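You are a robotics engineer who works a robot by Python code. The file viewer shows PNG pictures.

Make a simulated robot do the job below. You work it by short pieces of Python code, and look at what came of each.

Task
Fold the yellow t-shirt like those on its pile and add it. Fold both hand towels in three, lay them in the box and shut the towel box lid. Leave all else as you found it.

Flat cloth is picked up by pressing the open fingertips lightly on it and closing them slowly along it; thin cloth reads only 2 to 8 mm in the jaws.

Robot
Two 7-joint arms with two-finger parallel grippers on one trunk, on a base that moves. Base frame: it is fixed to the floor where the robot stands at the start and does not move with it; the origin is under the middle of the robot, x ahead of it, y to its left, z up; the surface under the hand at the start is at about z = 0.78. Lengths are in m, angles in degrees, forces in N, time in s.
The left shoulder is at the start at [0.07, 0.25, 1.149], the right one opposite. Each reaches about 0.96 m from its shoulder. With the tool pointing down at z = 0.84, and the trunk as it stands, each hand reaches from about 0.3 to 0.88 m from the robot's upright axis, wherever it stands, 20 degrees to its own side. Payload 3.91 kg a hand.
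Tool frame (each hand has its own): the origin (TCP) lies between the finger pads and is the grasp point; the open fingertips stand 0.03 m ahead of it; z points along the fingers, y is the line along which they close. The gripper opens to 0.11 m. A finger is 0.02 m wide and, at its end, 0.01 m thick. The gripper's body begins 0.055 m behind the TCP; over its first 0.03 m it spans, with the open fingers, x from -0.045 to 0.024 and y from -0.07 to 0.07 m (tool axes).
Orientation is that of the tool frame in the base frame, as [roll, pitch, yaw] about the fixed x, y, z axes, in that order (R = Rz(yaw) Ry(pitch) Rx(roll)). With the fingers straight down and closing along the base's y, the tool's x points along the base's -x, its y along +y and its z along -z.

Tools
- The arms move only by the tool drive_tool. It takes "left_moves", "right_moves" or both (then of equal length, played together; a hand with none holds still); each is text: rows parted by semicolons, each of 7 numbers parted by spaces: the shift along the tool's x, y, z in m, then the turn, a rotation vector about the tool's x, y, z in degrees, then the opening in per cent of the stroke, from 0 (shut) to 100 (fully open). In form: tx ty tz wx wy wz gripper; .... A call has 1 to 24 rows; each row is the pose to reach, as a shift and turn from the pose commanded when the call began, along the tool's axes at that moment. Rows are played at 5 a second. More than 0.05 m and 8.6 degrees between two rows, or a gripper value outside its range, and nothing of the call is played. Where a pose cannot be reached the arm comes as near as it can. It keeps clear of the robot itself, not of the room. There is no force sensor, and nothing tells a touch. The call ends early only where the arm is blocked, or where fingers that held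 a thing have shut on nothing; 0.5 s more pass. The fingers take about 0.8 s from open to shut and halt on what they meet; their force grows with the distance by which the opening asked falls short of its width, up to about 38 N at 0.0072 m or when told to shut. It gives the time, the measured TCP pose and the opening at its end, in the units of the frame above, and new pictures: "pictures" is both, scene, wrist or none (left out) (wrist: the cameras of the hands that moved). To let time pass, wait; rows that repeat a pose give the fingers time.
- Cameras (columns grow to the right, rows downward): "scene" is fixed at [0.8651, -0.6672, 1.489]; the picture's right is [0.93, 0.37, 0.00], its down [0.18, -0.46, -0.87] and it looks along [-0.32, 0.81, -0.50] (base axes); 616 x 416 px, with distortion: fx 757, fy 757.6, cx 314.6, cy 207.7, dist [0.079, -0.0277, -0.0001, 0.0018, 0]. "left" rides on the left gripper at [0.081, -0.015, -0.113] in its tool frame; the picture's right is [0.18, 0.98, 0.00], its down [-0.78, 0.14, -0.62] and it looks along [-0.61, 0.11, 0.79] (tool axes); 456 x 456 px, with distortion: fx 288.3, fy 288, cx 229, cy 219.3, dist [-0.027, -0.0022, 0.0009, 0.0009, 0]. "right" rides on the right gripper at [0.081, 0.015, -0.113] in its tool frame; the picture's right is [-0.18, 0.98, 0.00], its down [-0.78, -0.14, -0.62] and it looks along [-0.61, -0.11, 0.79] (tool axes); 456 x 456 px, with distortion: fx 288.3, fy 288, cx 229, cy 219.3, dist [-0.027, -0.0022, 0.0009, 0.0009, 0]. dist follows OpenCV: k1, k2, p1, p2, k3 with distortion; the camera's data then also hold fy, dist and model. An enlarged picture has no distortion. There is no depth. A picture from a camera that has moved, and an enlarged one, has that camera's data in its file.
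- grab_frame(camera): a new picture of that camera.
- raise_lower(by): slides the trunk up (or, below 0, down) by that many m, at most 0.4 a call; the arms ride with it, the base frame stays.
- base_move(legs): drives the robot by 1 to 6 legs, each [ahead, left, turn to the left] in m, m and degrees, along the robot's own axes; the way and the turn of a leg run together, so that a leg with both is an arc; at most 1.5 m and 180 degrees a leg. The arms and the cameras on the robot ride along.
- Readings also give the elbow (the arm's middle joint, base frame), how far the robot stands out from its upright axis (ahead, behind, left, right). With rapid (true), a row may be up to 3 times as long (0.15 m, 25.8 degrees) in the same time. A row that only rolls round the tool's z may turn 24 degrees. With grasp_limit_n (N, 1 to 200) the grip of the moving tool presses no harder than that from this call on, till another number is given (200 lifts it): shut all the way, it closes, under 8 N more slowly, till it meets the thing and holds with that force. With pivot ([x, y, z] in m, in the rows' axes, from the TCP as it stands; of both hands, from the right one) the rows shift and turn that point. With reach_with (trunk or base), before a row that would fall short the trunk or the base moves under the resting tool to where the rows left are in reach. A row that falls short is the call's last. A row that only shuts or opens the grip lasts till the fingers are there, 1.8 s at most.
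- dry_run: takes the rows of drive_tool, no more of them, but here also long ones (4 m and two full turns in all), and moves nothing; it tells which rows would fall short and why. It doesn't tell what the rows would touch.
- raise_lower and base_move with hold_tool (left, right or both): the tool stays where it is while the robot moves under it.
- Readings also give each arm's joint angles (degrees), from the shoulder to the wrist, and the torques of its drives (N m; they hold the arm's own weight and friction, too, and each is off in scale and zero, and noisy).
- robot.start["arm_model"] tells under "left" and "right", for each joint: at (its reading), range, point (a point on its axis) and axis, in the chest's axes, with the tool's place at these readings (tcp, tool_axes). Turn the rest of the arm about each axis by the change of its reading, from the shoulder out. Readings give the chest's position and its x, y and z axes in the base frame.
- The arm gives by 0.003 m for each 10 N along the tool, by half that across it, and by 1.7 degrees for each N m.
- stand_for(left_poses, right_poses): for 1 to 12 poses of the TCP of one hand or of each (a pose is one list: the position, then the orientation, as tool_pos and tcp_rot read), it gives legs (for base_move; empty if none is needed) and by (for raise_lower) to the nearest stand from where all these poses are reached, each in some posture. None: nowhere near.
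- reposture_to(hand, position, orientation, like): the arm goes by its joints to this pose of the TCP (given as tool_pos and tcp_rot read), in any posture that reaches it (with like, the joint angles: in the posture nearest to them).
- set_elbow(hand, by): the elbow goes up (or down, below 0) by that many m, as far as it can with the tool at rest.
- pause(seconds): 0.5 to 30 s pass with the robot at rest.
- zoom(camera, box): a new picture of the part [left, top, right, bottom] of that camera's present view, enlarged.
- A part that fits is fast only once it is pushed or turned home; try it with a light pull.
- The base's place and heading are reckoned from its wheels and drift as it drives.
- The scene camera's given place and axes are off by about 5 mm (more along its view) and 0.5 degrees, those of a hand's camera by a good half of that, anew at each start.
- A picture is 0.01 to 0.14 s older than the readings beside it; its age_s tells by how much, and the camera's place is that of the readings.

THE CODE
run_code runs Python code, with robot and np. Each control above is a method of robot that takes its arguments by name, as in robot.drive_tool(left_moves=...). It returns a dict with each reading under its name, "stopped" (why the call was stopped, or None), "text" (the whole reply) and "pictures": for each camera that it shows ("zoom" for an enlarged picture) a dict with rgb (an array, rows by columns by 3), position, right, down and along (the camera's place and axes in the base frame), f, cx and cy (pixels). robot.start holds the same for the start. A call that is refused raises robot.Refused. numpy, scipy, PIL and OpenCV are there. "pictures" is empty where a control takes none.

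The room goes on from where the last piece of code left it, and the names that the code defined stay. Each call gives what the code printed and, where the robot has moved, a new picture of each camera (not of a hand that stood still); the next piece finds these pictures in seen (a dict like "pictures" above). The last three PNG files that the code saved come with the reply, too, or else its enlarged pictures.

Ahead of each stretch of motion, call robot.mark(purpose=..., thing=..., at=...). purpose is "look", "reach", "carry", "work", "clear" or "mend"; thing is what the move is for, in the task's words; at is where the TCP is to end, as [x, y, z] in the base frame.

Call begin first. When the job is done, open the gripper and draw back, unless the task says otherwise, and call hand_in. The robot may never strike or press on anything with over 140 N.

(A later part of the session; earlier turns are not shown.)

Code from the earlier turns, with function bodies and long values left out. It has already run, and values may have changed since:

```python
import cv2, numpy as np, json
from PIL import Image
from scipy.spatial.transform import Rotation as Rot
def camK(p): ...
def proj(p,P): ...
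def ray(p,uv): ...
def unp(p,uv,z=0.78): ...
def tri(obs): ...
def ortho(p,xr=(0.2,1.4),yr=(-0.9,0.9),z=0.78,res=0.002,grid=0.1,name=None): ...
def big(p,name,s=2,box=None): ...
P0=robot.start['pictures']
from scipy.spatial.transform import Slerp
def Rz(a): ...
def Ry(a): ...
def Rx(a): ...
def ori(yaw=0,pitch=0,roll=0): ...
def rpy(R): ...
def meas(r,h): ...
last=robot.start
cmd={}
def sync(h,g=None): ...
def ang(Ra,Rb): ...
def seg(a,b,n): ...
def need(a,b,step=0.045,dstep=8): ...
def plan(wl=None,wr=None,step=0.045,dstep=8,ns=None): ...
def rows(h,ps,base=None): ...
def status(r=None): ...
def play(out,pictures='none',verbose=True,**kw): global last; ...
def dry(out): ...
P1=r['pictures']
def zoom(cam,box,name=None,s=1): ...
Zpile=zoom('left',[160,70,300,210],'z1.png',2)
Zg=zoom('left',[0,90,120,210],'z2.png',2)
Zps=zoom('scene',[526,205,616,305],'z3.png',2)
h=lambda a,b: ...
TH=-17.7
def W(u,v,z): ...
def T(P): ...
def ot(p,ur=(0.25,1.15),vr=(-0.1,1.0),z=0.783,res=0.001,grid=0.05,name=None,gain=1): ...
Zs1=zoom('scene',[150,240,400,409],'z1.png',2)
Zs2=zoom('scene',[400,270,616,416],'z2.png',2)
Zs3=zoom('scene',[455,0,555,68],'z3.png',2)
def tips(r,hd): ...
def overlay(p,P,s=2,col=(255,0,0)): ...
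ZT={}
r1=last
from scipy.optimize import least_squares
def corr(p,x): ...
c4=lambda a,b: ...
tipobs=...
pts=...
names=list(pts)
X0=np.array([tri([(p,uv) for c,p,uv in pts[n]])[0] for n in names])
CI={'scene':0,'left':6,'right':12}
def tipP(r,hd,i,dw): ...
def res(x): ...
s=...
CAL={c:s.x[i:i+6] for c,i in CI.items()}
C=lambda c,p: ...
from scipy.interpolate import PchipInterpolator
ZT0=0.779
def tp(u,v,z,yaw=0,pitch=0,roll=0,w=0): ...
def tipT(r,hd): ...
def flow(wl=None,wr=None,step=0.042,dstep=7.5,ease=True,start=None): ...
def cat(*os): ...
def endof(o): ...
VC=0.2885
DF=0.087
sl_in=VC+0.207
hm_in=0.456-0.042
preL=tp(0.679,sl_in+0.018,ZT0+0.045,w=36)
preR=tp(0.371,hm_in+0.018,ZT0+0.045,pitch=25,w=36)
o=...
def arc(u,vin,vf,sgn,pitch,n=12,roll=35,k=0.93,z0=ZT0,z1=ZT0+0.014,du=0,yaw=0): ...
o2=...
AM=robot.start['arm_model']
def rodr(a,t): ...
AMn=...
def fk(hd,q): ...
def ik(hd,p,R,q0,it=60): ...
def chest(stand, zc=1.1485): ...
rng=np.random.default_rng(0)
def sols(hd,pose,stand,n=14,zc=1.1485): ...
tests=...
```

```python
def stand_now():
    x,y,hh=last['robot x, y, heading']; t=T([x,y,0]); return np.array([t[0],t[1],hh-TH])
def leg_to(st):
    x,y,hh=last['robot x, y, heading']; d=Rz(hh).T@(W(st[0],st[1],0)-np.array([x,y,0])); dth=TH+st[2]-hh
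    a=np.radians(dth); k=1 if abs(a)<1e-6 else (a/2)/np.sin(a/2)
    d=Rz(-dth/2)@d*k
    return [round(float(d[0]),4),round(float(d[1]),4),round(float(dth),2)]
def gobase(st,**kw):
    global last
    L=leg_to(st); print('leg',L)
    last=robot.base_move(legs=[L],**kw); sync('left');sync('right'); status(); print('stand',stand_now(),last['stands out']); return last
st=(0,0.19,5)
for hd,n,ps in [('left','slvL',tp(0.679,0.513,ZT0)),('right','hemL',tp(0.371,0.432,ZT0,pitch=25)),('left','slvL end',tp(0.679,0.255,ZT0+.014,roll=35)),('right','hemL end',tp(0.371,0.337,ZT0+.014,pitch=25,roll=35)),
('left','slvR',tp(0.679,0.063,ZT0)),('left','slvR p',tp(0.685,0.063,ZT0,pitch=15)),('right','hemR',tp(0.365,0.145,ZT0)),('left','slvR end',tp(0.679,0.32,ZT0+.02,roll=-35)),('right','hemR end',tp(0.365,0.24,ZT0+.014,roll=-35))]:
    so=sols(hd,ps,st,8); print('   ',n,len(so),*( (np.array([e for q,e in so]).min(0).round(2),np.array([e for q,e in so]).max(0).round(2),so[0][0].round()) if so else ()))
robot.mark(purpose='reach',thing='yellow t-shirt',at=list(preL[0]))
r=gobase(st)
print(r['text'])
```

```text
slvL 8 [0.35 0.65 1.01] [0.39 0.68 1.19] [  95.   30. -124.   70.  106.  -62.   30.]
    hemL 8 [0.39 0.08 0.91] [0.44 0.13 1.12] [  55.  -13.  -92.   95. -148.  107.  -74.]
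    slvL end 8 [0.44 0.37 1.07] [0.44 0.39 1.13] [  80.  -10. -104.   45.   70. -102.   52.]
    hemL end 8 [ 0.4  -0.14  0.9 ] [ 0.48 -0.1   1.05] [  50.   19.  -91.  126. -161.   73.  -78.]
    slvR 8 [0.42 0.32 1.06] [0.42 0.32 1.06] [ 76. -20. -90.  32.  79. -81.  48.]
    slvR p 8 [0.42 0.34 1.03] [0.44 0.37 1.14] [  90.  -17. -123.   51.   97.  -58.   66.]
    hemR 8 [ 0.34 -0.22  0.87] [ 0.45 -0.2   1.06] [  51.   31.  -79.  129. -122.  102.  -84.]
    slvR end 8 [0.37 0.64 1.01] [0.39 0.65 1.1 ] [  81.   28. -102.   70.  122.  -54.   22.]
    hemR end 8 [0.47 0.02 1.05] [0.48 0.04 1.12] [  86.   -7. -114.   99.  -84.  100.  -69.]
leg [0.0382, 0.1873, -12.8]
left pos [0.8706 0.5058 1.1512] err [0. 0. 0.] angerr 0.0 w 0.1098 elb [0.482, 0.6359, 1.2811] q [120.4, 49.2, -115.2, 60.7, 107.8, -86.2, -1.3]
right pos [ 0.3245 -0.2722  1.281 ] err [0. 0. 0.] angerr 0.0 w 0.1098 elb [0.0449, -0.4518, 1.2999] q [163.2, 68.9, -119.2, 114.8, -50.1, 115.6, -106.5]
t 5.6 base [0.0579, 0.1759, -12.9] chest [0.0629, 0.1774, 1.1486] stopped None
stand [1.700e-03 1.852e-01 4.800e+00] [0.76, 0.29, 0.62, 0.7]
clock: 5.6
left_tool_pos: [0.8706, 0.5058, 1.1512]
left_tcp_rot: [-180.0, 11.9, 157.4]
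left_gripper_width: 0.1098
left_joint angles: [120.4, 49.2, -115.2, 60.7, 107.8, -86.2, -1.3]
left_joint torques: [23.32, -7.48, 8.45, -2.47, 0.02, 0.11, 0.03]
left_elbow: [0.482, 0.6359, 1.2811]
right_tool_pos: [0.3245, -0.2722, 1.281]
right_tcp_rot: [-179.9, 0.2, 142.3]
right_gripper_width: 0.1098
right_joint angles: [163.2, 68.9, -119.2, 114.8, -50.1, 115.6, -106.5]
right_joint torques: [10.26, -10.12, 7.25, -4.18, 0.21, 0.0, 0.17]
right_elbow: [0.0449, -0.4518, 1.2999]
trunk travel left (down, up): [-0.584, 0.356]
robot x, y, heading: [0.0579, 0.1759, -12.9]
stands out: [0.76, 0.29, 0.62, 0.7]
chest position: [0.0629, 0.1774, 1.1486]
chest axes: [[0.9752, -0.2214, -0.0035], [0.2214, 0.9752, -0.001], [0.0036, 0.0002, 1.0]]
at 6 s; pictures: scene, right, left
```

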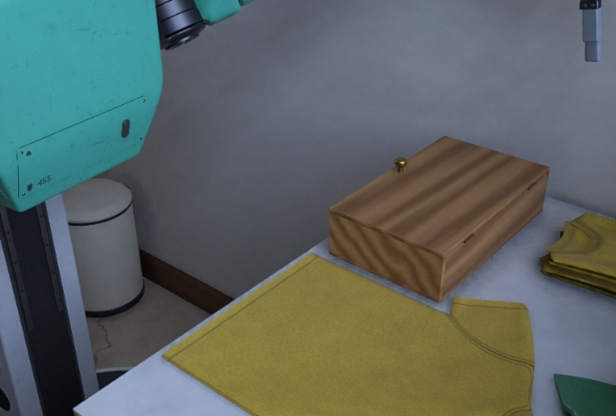

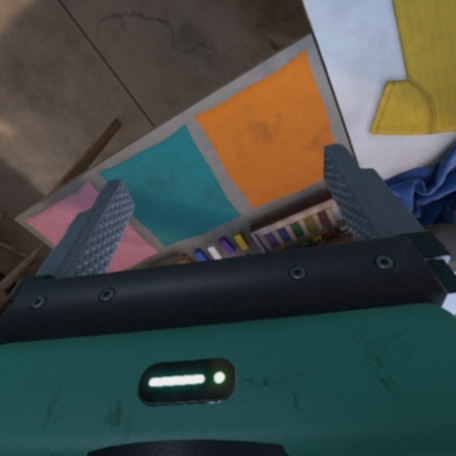

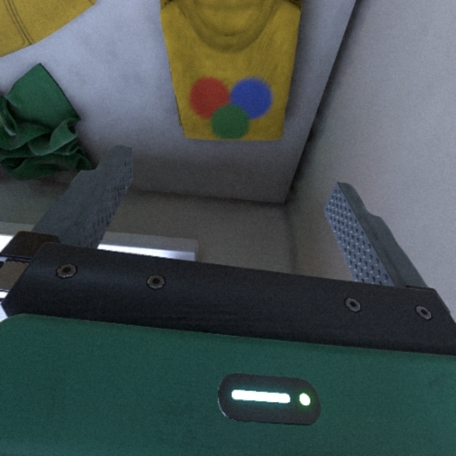

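```python
P2={k:C(k,seen[k]) for k in seen}
print('green',T(unp(P2['left'],(39.5,63.5),0.783)),'slvL2',T(unp(P2['left'],(96.5,2),0.782)),'slvR2',T(unp(P2['right'],(370,133),0.782)),T(unp(P2['right'],(387,81),0.782)))
Zpile2=C('left',zoom('left',[155,0,310,155],'z1.png',2))
Zsh=C('left',zoom('left',[0,180,220,400],'z2.png',2))
o=flow([tp(0.685,0.56,0.96,pitch=3,w=50),preL],[tp(0.38,0.15,1.0,pitch=14,w=65),tp(0.36,0.39,0.875,pitch=25,w=38),preR][1:]) 
o=flow([tp(0.70,0.62,1.04,pitch=6,w=75),tp(0.68,0.53,0.90,w=40),preL],[tp(0.37,0.15,1.02,pitch=14,w=65),tp(0.362,0.39,0.875,pitch=25,w=40),preR])
r=dry(o); dry(cat({k:v[1::2] for k,v in o.items()},o2));
```

```text
green [0.7839 0.4374 0.783 ] slvL2 [0.6934 0.5493 0.782 ] slvR2 [0.6862 0.0321 0.782 ] [0.5946 0.0883 0.782 ]
19 rows: every row is in reach
22 rows: every row is in reach
at 6 s; pictures: scene, z1.png, z2.png
```

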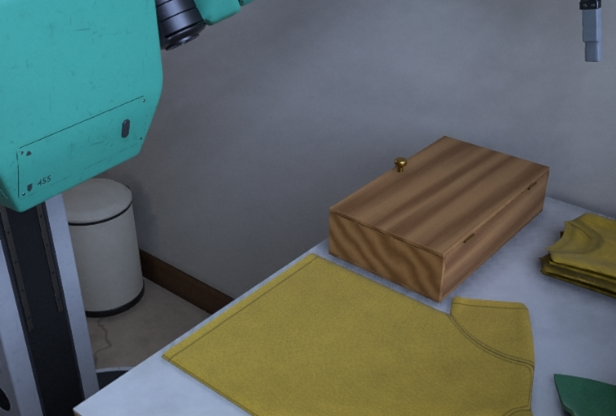

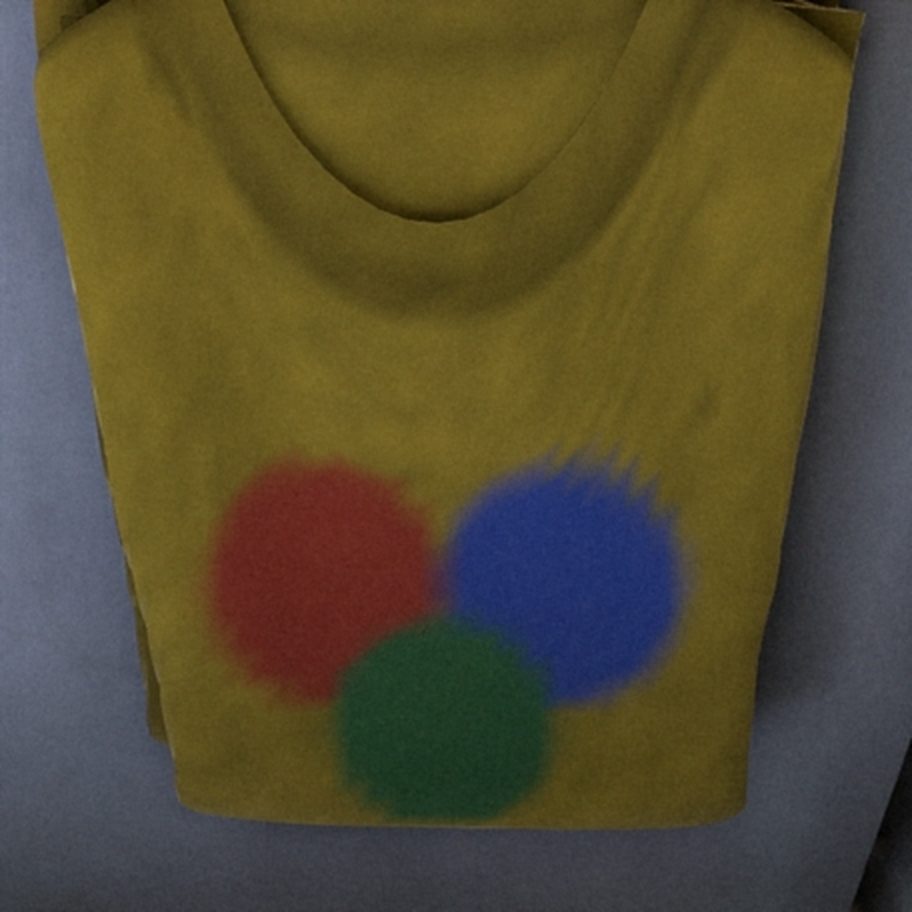

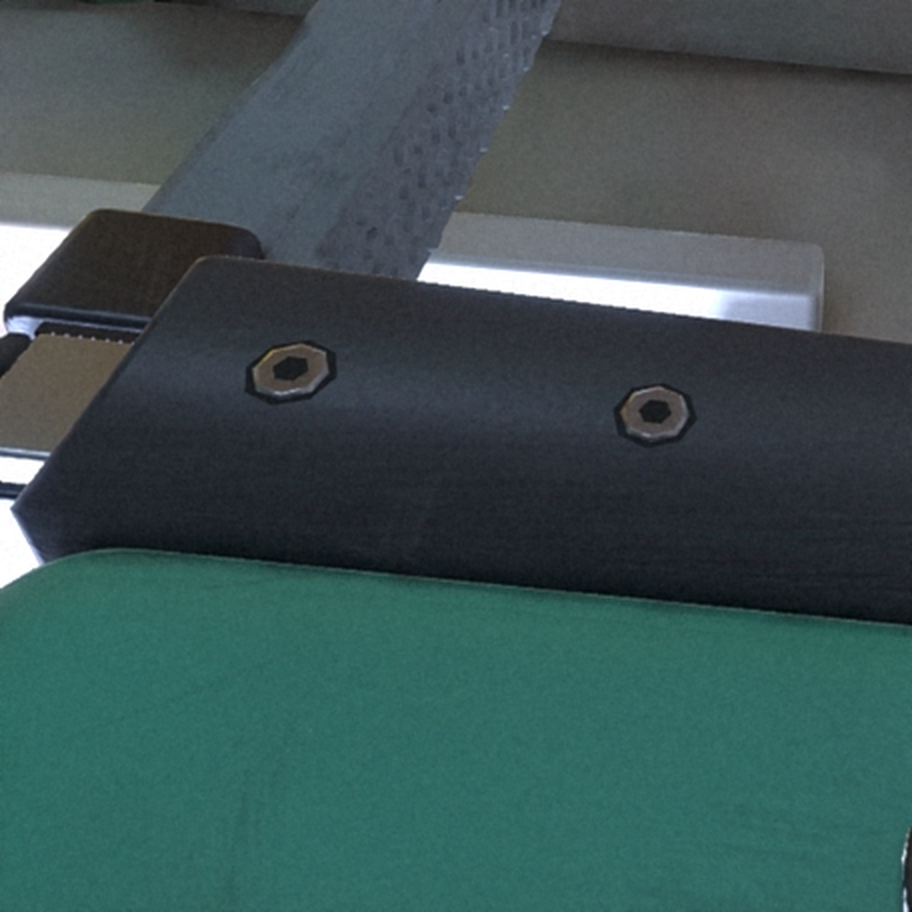

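```python
robot.mark(purpose='reach',thing='yellow t-shirt',at=list(preL[0]))
r=play(o,pictures='both')
P3={k:C(k,r['pictures'][k]) for k in r['pictures']}
print(tipT(r,'left'),tipT(r,'right'),r['left_joint torques'],r['right_joint torques'])
def foot(pose,z=None):
    p,R,g=pose; w=g*1.1/2000
    P=np.array([p+R@np.array([x,s*(w+dy),0.03]) for s in (-1,1) for x,dy in ((0.01,0),(-0.01,0),(-0.01,0.01),(0.01,0.01))])
    if z is not None: P[:,2]=z
    return P
Image.fromarray(overlay(P3['left'],foot(preL,0.782))).save('a.png');Image.fromarray(overlay(P3['right'],foot(preR,0.782))).save('b.png')
```

```text
left pos [0.8039 0.2814 0.8538] err [ 0.9 -1.4 -0.2] angerr 0.2 w 0.0357 elb [0.5619, 0.5269, 1.1889] q [98.4, 32.9, -121.1, 74.5, 104.6, -66.8, 31.9]
right pos [0.473  0.3014 0.8515] err [ 0.3 -1.2  0.3] angerr 0.2 w 0.0361 elb [0.4628, -0.0051, 1.1782] q [95.8, -21.2, -111.8, 98.6, -109.1, 80.7, -50.4]
t 10.6 base [0.0578, 0.1759, -12.9] chest [0.064, 0.1779, 1.1483] stopped None
[0.6802 0.5125 0.8238] [0.3716 0.4309 0.8243] [26.31, -1.42, 9.08, -2.45, 0.09, -0.16, 0.01] [19.7, 1.14, 10.13, -0.27, -0.08, 0.13, 0.08]
at 11 s; pictures: scene, right, left, a.png, b.png
```

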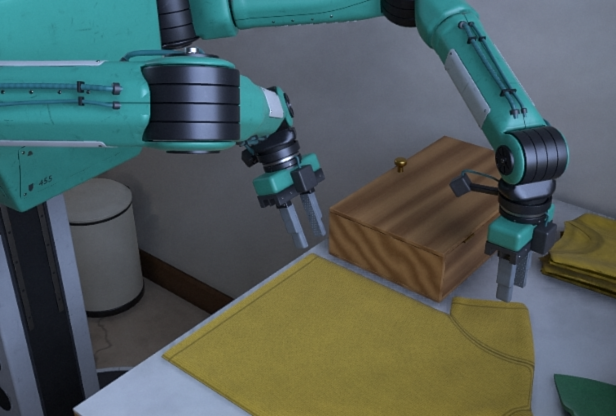

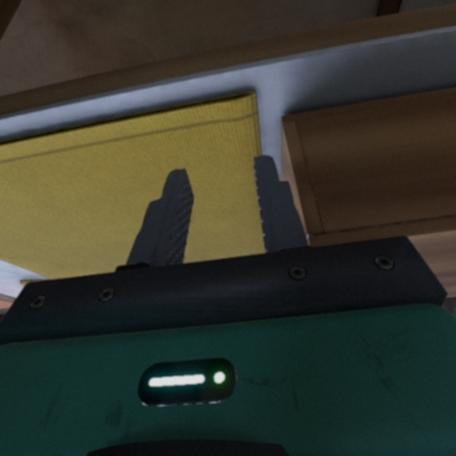

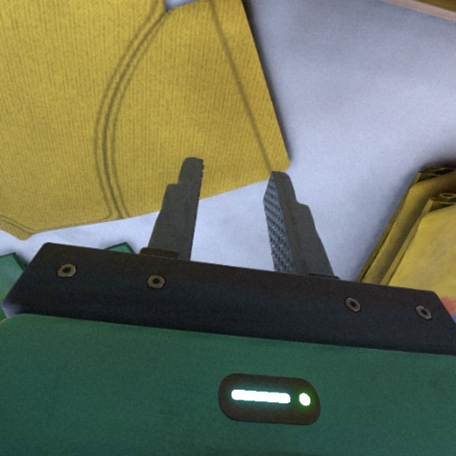

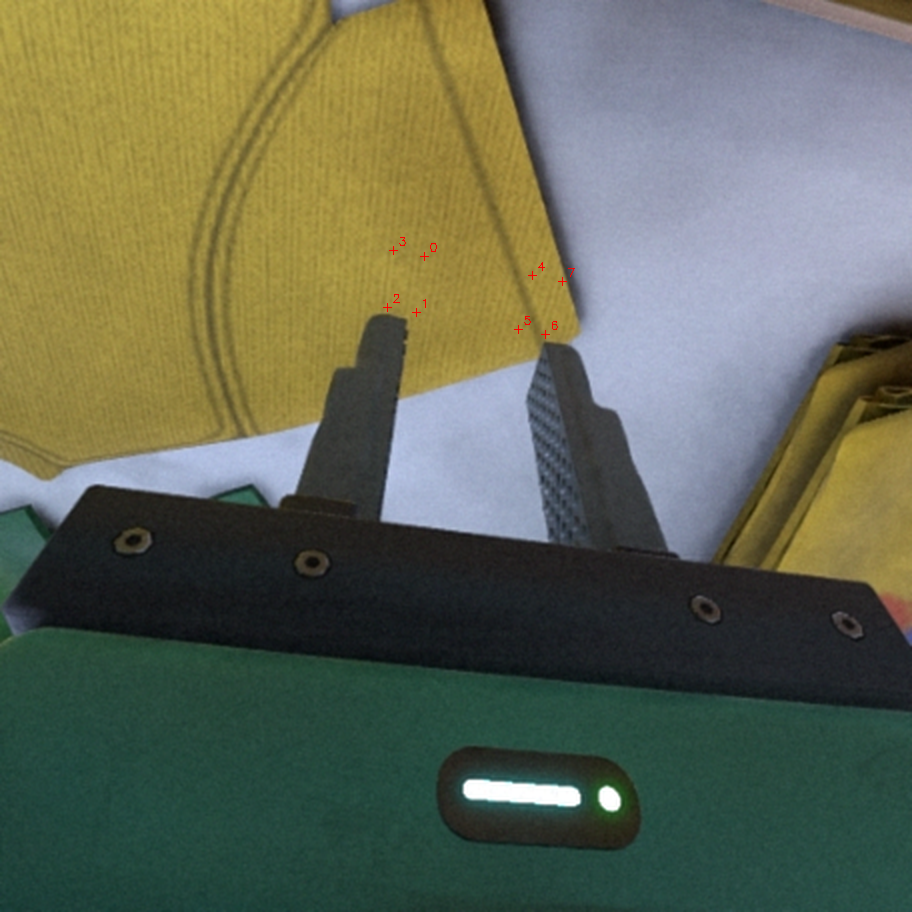

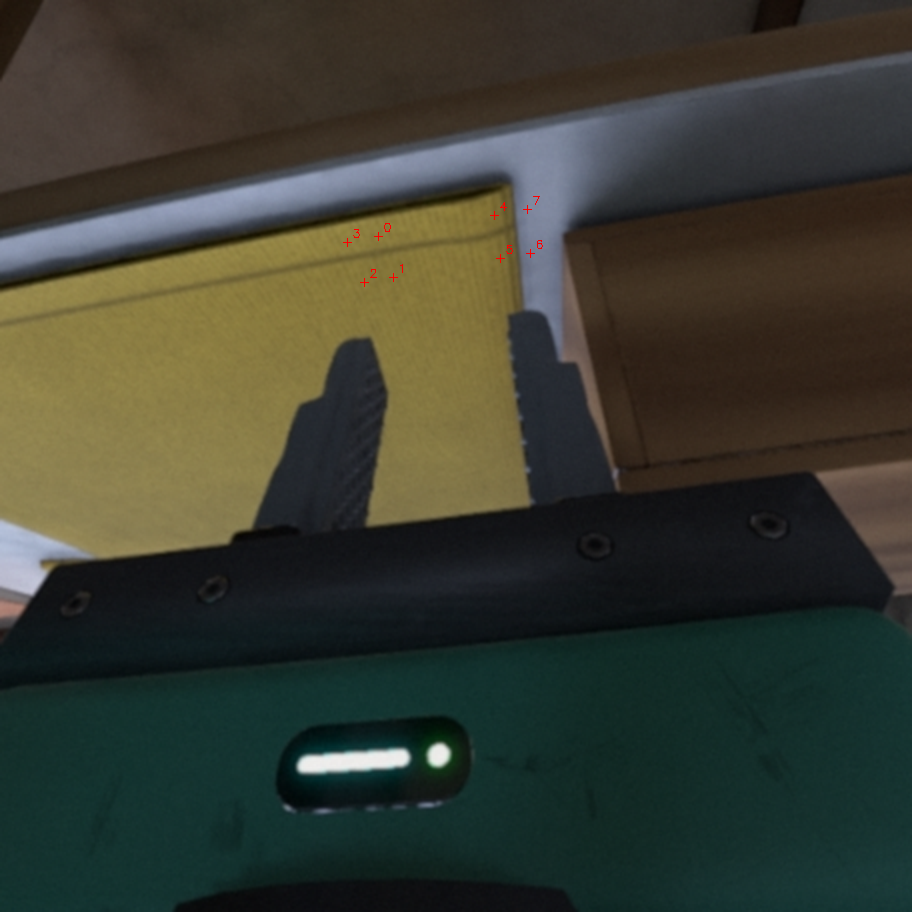

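```python
def tq(r=None):
    r=r or last
    print('tips',tipT(r,'left'),tipT(r,'right'),'tq',r['left_joint torques'][:4],r['right_joint torques'][:4])
vR=hm_in+0.017; vL=sl_in+0.019
o={'left':[tp(0.679,vL,z,w=36) for z in (0.805,0.79,0.782,0.779)],'right':[tp(0.371,vR,z+0.004,pitch=25,w=36) for z in (0.803,0.79,0.782,0.779)]}
r=play(o,pictures='both'); tq()
z=zoom('scene',[470,270,550,340],'z1.png',1.5); z=zoom('scene',[270,225,350,285],'z2.png',1.5)
```

```text
left pos [0.8046 0.2826 0.8099] err [ 1.3 -1.1  0.9] angerr 0.2 w 0.0357 elb [0.5658, 0.5178, 1.165] q [94.3, 31.6, -122.0, 71.8, 103.6, -63.3, 31.2]
right pos [0.4727 0.3007 0.812 ] err [ 0.3 -1.   1.8] angerr 0.2 w 0.0361 elb [0.464, -0.0211, 1.0969] q [83.0, -18.8, -110.3, 96.3, -119.9, 87.5, -53.7]
t 11.9 base [0.0578, 0.1759, -12.9] chest [0.0634, 0.1779, 1.1494] stopped None
tips [0.6805 0.514  0.7799] [0.3716 0.4301 0.7848] tq [25.2, -1.5, 7.87, -2.38] [18.23, -1.78, 8.94, 1.17]
at 12 s; pictures: scene, right, left, z1.png, z2.png
```

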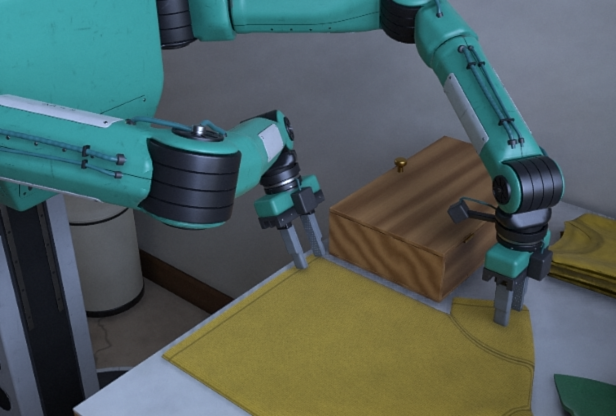

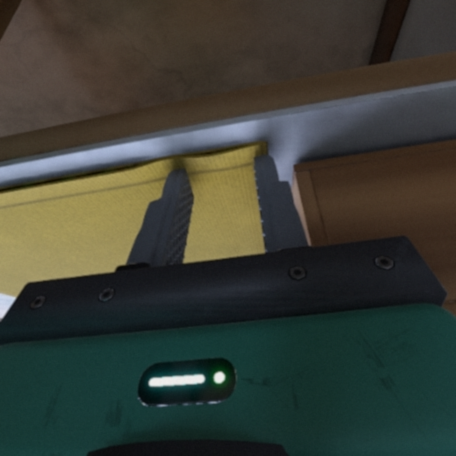

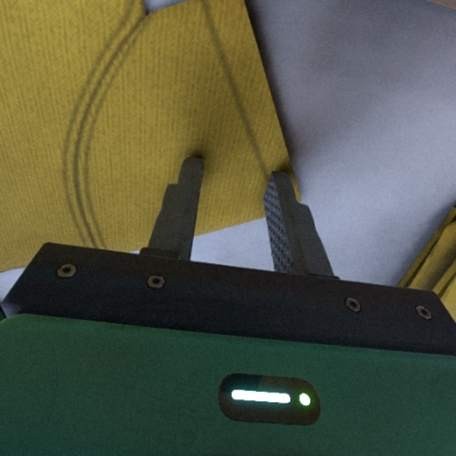

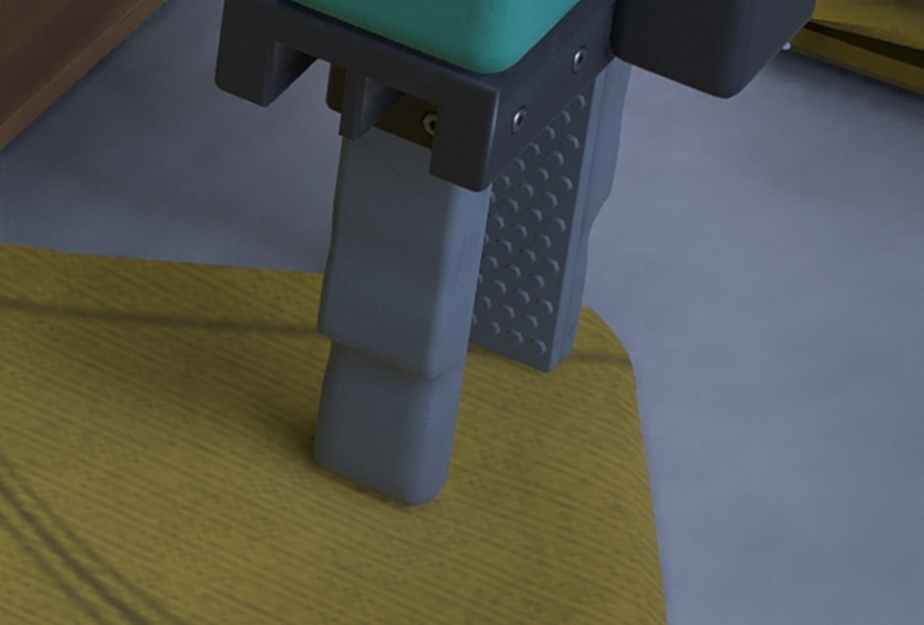

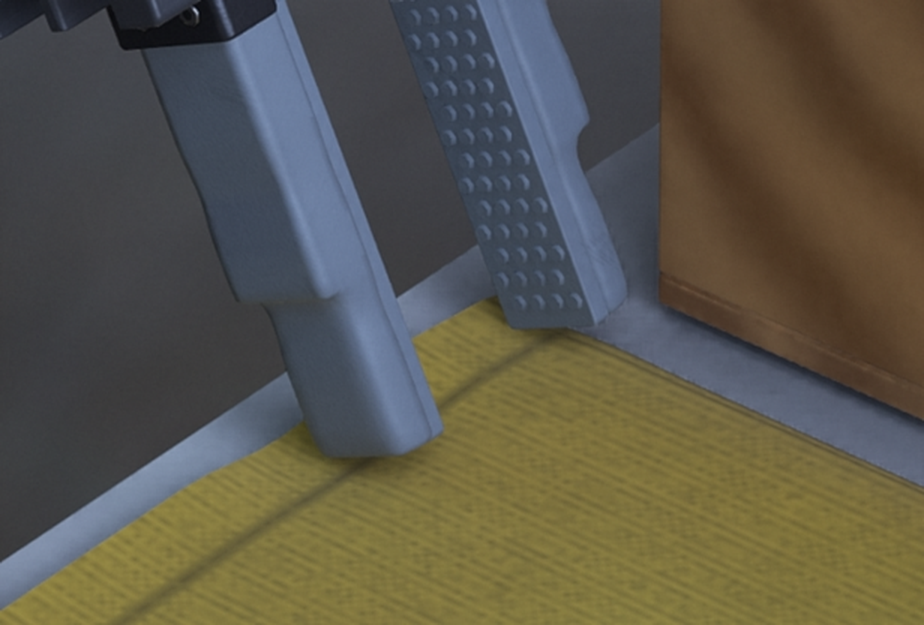

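```python
def pinch(u,v,z,du,dv,w0=36,wend=4,ws=None,**k):
    # (u,v): centre at opening w0; (du,dv): unit direction towards the finger that stays still
    ws=ws or [w for w in np.arange(w0,10,-7.0)]+[6,0]
    out=[]
    for w in ws:
        s=(w0-max(w,wend))/2000
        out.append(tp(u+du*s,v+dv*s,z,w=w,**k))
    return out+[out[-1]]
robot.mark(purpose='work',thing='yellow t-shirt',at=list(W(0.679,0.255,0.82)))
o={'left':pinch(0.679,vL,0.7765,0,-1),'right':pinch(0.371,vR,0.781,0,-1,pitch=25)}
r=play(o,pictures='both'); tq()
z=zoom('scene',[470,270,550,340],'z1.png',1.5); z=zoom('scene',[270,225,350,285],'z2.png',1.5)
```

```text
left pos [0.8001 0.2682 0.8095] err [ 1.7 -0.3  3. ] angerr 0.3 w 0.0034 elb [0.5679, 0.5119, 1.164] q [94.0, 30.6, -121.3, 72.1, 103.3, -63.2, 32.7]
right pos [0.4678 0.2864 0.8121] err [ 0.3 -0.   3.9] angerr 0.1 w 0.0034 elb [0.4659, -0.033, 1.099] q [83.4, -17.0, -110.8, 99.2, -120.5, 87.5, -52.6]
t 13.6 base [0.0578, 0.1759, -12.9] chest [0.0628, 0.1781, 1.1493] stopped None
tips [0.6807 0.4987 0.7795] [0.3713 0.415  0.7849] tq [22.92, -0.88, 6.73, -0.73] [17.14, -0.22, 6.35, 1.44]
at 14 s; pictures: scene, right, left, z1.png, z2.png
```

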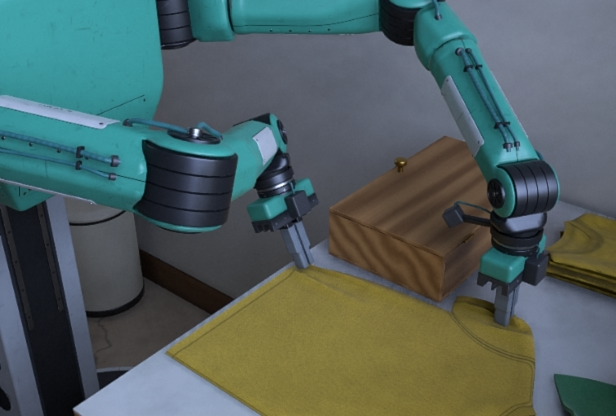

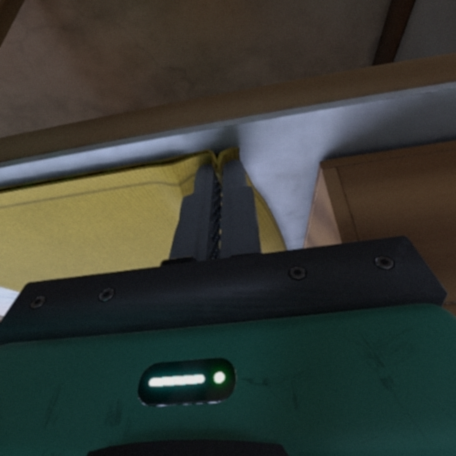

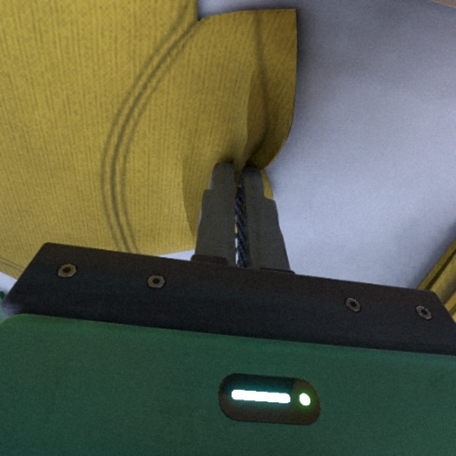

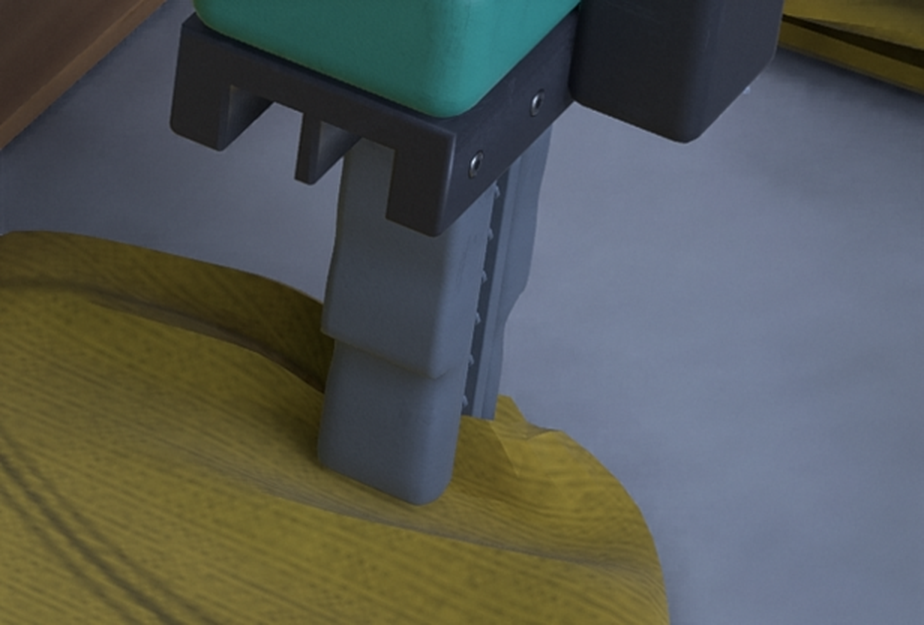

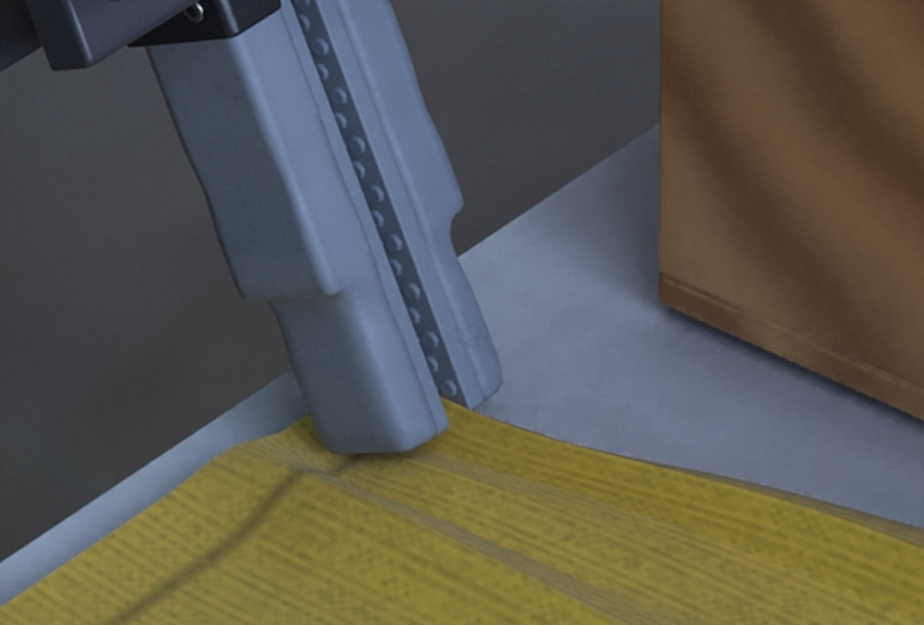

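```python
def arc2(u,v0,v1,sgn,pitch,ts,roll=35,H=None,z0=0.781,z1=0.797,du=0,yaw=0):
    r=abs(v0-v1)/2; vf=(v0+v1)/2; H=H or 0.93*r; out=[]
    for t in ts:
        a=np.pi*t
        out.append(tp(u+du*np.sin(a),vf+sgn*r*np.cos(a),z0+(z1-z0)*t+H*np.sin(a),yaw=yaw,pitch=pitch,roll=sgn*roll*np.clip((t-0.2)/0.8,0,1),w=0))
    return out
ts=np.arange(1,15)/14
AL=arc2(0.679,0.498,VC-0.041,1,0,ts,du=0.003); AR=arc2(0.371,0.415,VC+0.040,1,25,ts,z0=0.785,z1=0.80,H=0.036,du=-0.003)
r=play({'left':AL[:9],'right':AR[:9]},pictures='both'); tq()
z=zoom('scene',[200,200,560,416],'z1.png',2)
```

```text
left pos [0.7438 0.0852 0.9247] err [ 0.6 -1.4  0.2] angerr 0.1 w 0.0034 elb [0.5661, 0.336, 1.2401] q [104.8, 4.9, -123.0, 68.5, 104.3, -82.5, 52.2]
right pos [0.4436 0.2172 0.8525] err [-0.2 -1.3 -0.2] angerr 0.1 w 0.003 elb [0.4639, -0.157, 1.1159] q [86.3, 0.6, -110.2, 123.0, -136.7, 77.6, -46.9]
t 16.6 base [0.0578, 0.1759, -12.9] chest [0.0635, 0.1764, 1.1479] stopped None
tips [0.6827 0.3172 0.8964] [0.3686 0.3517 0.8269] tq [27.93, 1.07, 7.57, -4.0] [19.85, -0.72, 9.56, 1.89]
at 17 s; pictures: scene, right, left, z1.png
```

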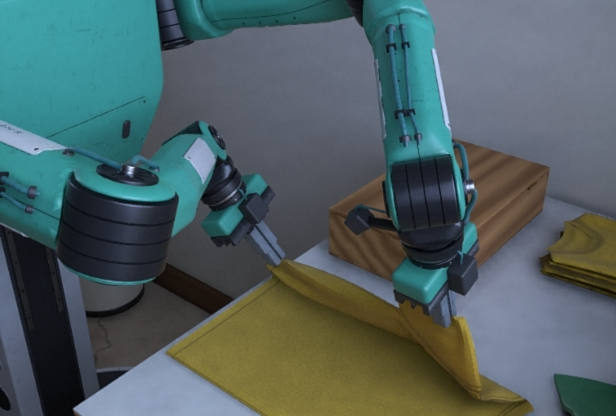

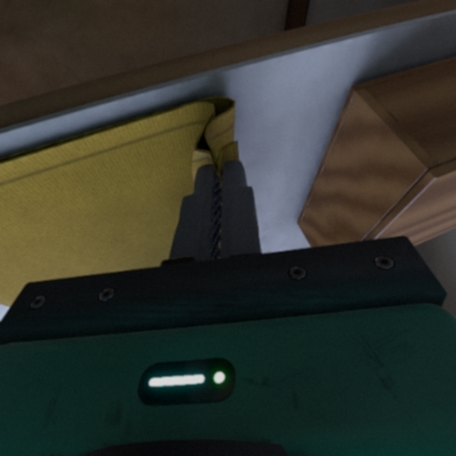

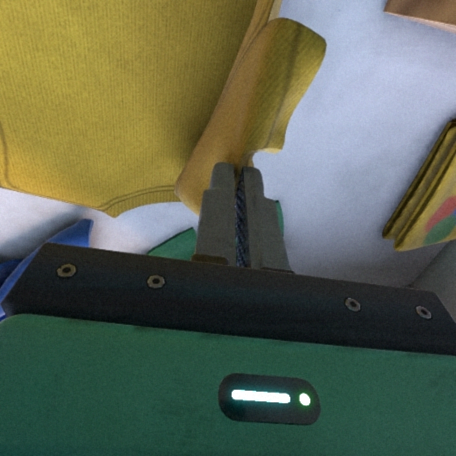

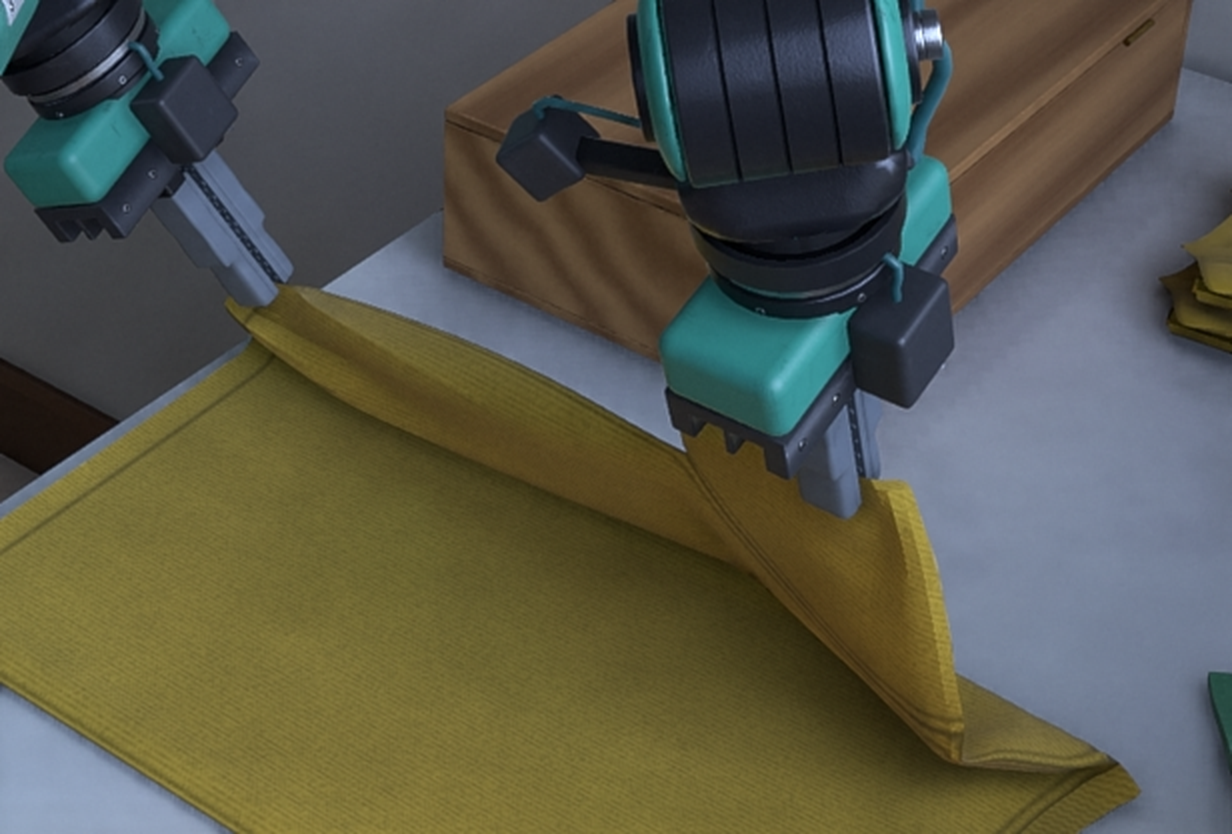

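```python
def bright(p,g=1.5):
    q=dict(p); q['rgb']=(255*(p['rgb']/255.)**(1/g)).astype(np.uint8); return q
z=zoom('right',[160,80,270,190]); big(bright(z),'z1.png',2)
z=zoom('left',[140,0,370,230]); big(bright(z,1.2),'z2.png',2)
ot(C('scene',seen['scene']),ur=(0.3,0.9),vr=(0.0,0.65),res=0.0007,name='z3.png');
```

```text
at 17 s; pictures: z1.png, z2.png, z3.png
```

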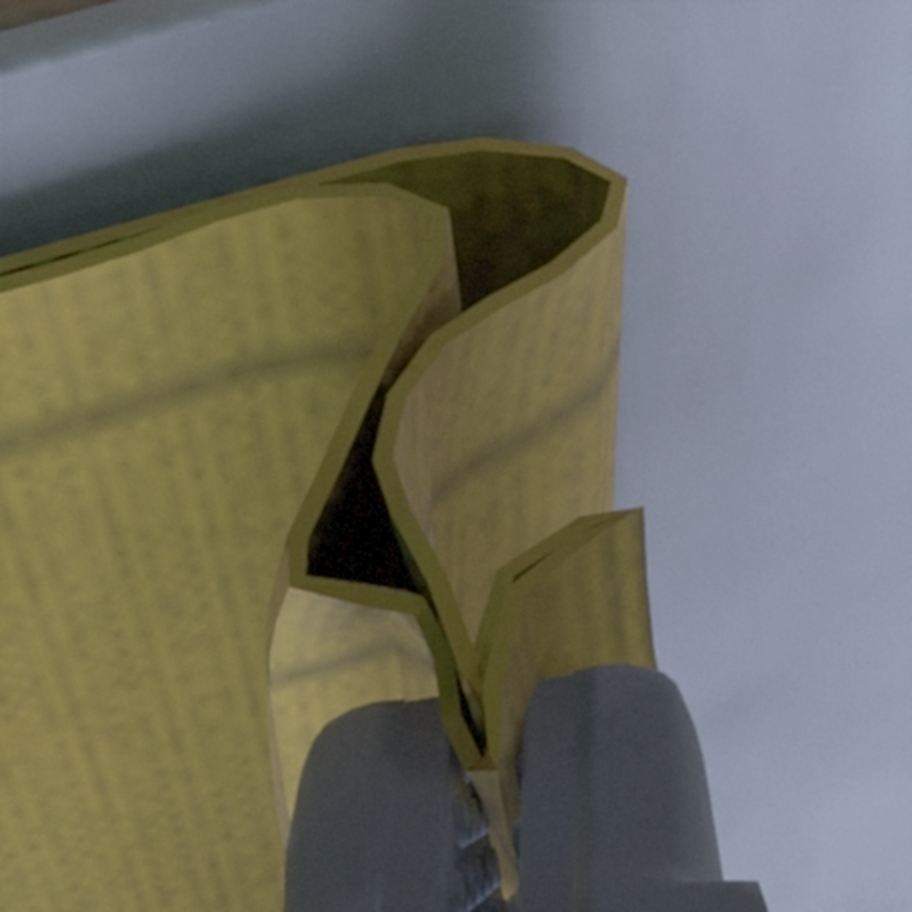

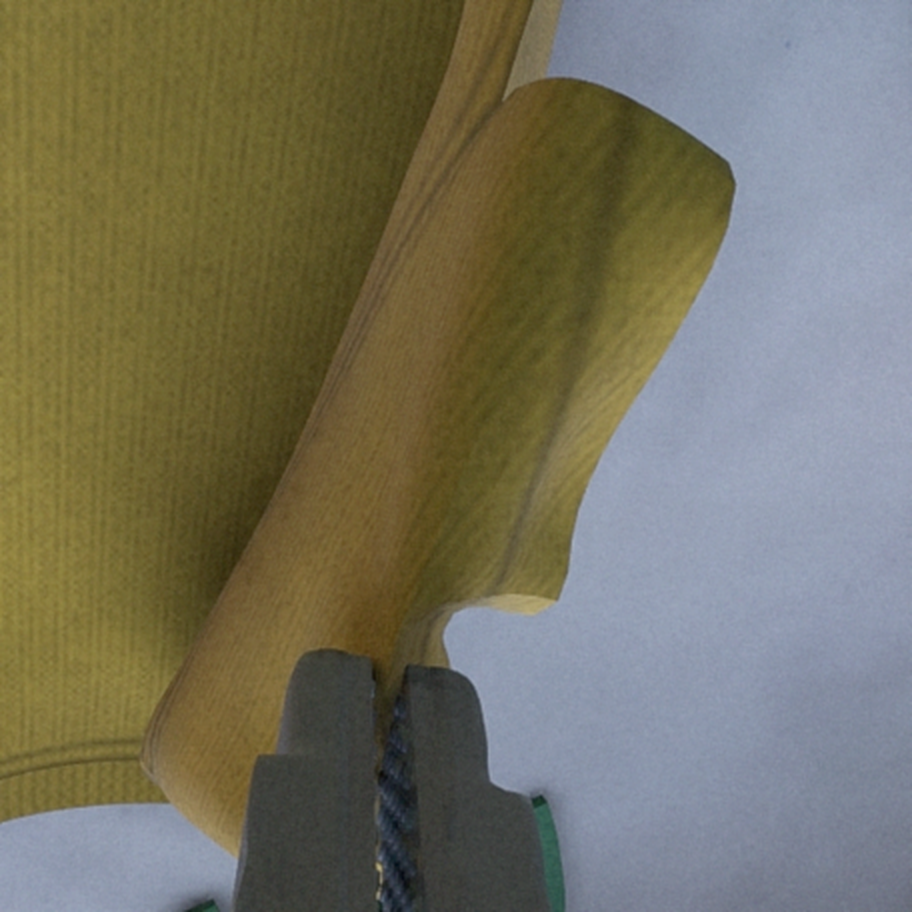

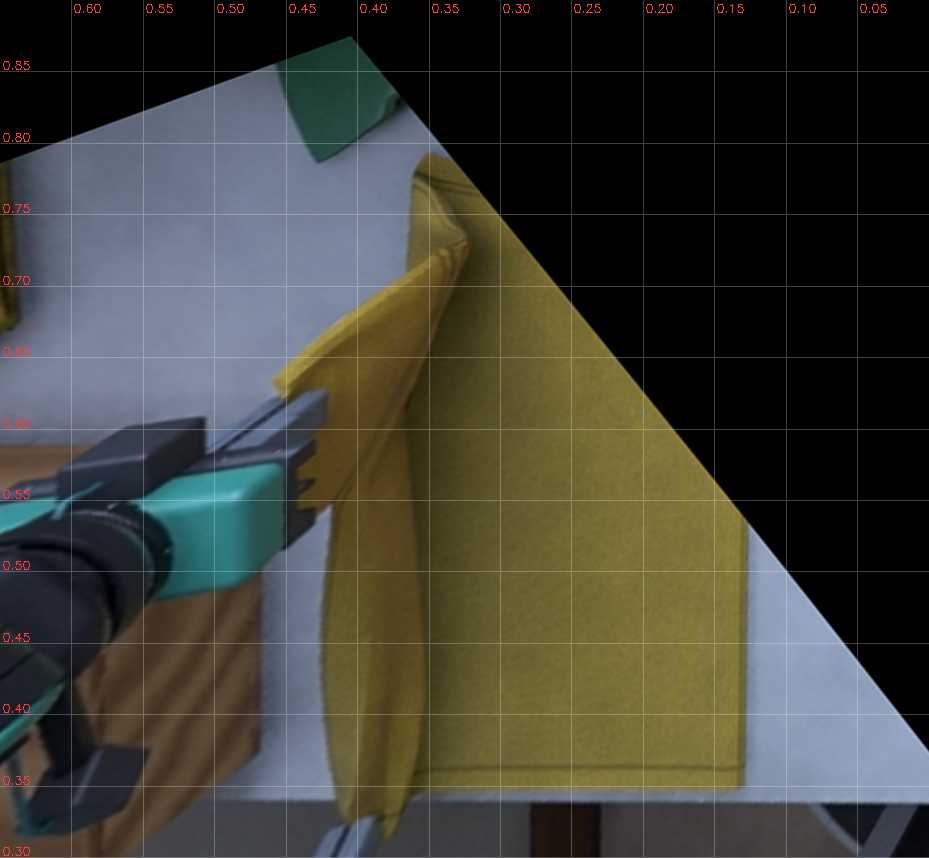

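```python
L=[tp(0.682,0.296,0.882,roll=24),tp(0.682,0.277,0.863,roll=30),tp(0.681,0.262,0.841,roll=36),tp(0.680,0.252,0.818,roll=41),tp(0.680,0.247,0.80,roll=45)]
R_=[tp(0.368,0.345,0.822,pitch=25,roll=24),tp(0.368,0.339,0.816,pitch=24,roll=30),tp(0.368,0.335,0.81,pitch=23,roll=36),tp(0.368,0.332,0.805,pitch=22,roll=41),tp(0.368,0.331,0.801,pitch=21,roll=45)]
o={'left':L,'right':R_}; dry(o)
r=play(o,pictures='both'); tq()
z=zoom('scene',[200,200,560,416],'z1.png',2)
ot(C('scene',seen['scene'] if False else r['pictures']['scene']),ur=(0.3,0.9),vr=(0.0,0.65),res=0.0007,name='z3.png');
```

```text
5 rows: every row is in reach
left pos [0.7168 0.0072 0.821 ] err [ 0.3 -1.2 -0.2] angerr 0.2 w 0.0034 elb [0.513, 0.1851, 1.0999] q [84.1, -18.4, -124.2, 37.3, 84.3, -101.0, 51.2]
right pos [0.438  0.1852 0.8219] err [ 0.5 -0.3  1.1] angerr 0.2 w 0.003 elb [0.3738, -0.2928, 0.9939] q [66.3, 23.0, -106.1, 128.0, -164.1, 53.5, -58.4]
t 19.0 base [0.0578, 0.1759, -12.9] chest [0.0631, 0.175, 1.1491] stopped None
tips [0.6806 0.2459 0.7997] [0.3686 0.3308 0.8021] tq [26.34, -2.01, 4.3, -3.72] [18.61, -0.25, 8.81, 5.38]
at 19 s; pictures: scene, right, left, z1.png, z3.png
```

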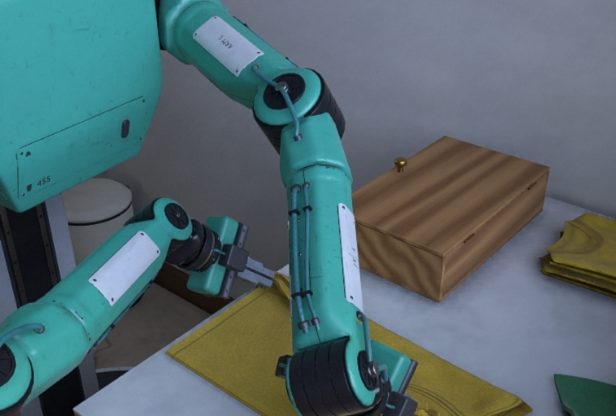

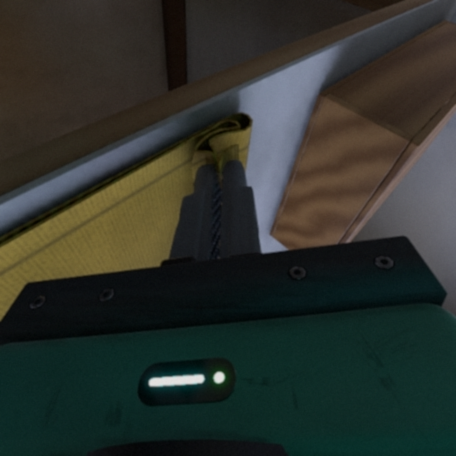

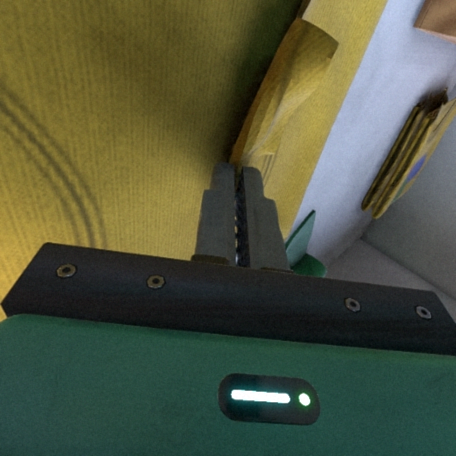

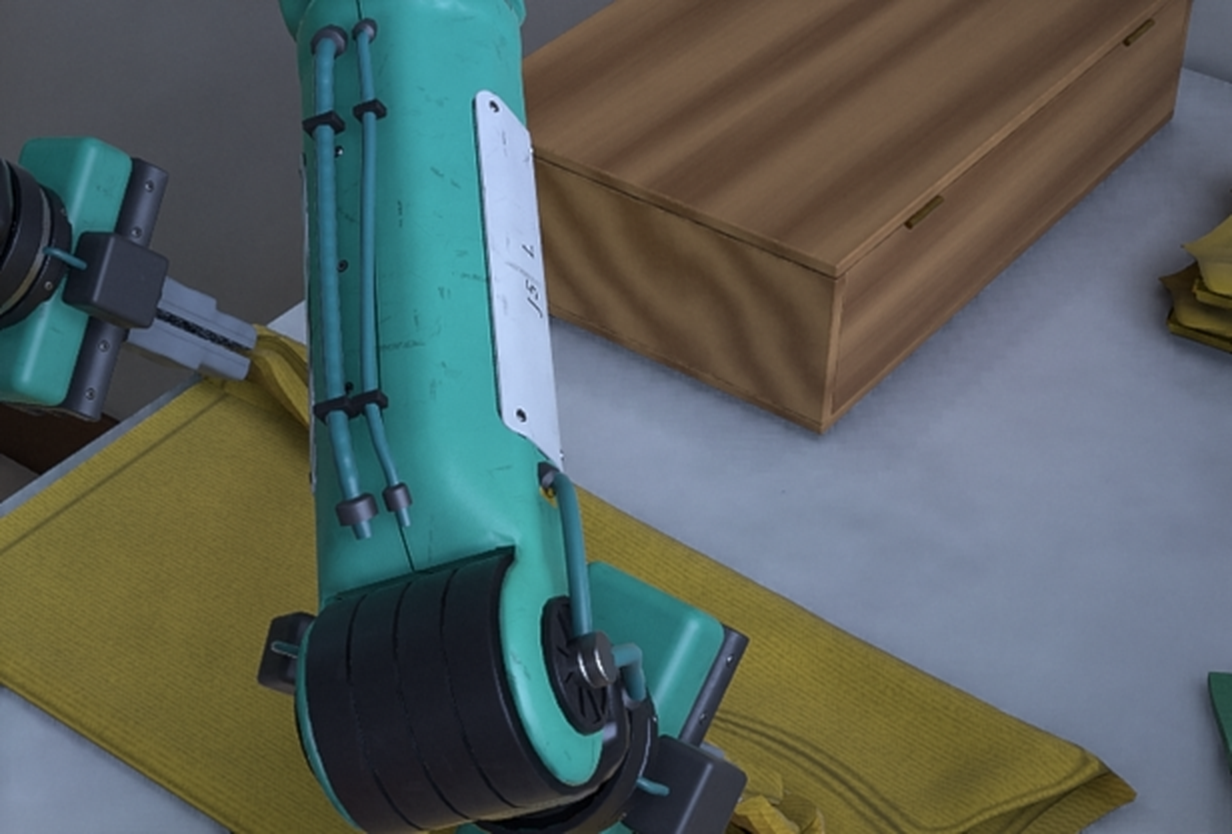

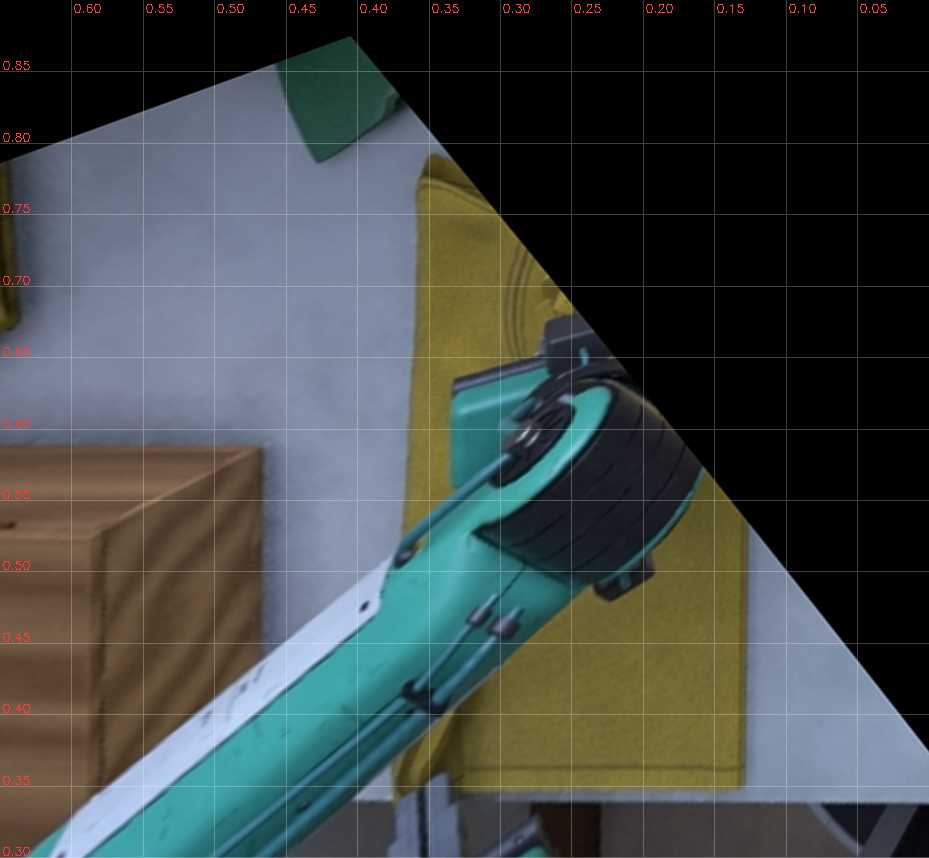

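```python
P4={k:C(k,seen[k]) for k in seen}
print('hem fold',T(unp(P4['right'],(252,122),0.785)))
for uv in [(385,5),(350,80),(320,160),(297,215)]: print('fold',T(unp(P4['left'],uv,0.787)))
z=zoom('right',[170,90,280,200]); big(bright(z),'z1.png',2)
z=zoom('left',[170,0,410,240]); big(bright(z,1.2),'z2.png',2)
z=zoom('scene',[380,340,530,416],'z3.png',2)
```

```text
hem fold [0.3575 0.3719 0.785 ]
fold [0.5841 0.3831 0.787 ]
fold [0.6342 0.3756 0.787 ]
fold [0.7055 0.3818 0.787 ]
fold [0.7718 0.382  0.787 ]
at 19 s; pictures: z1.png, z2.png, z3.png
```

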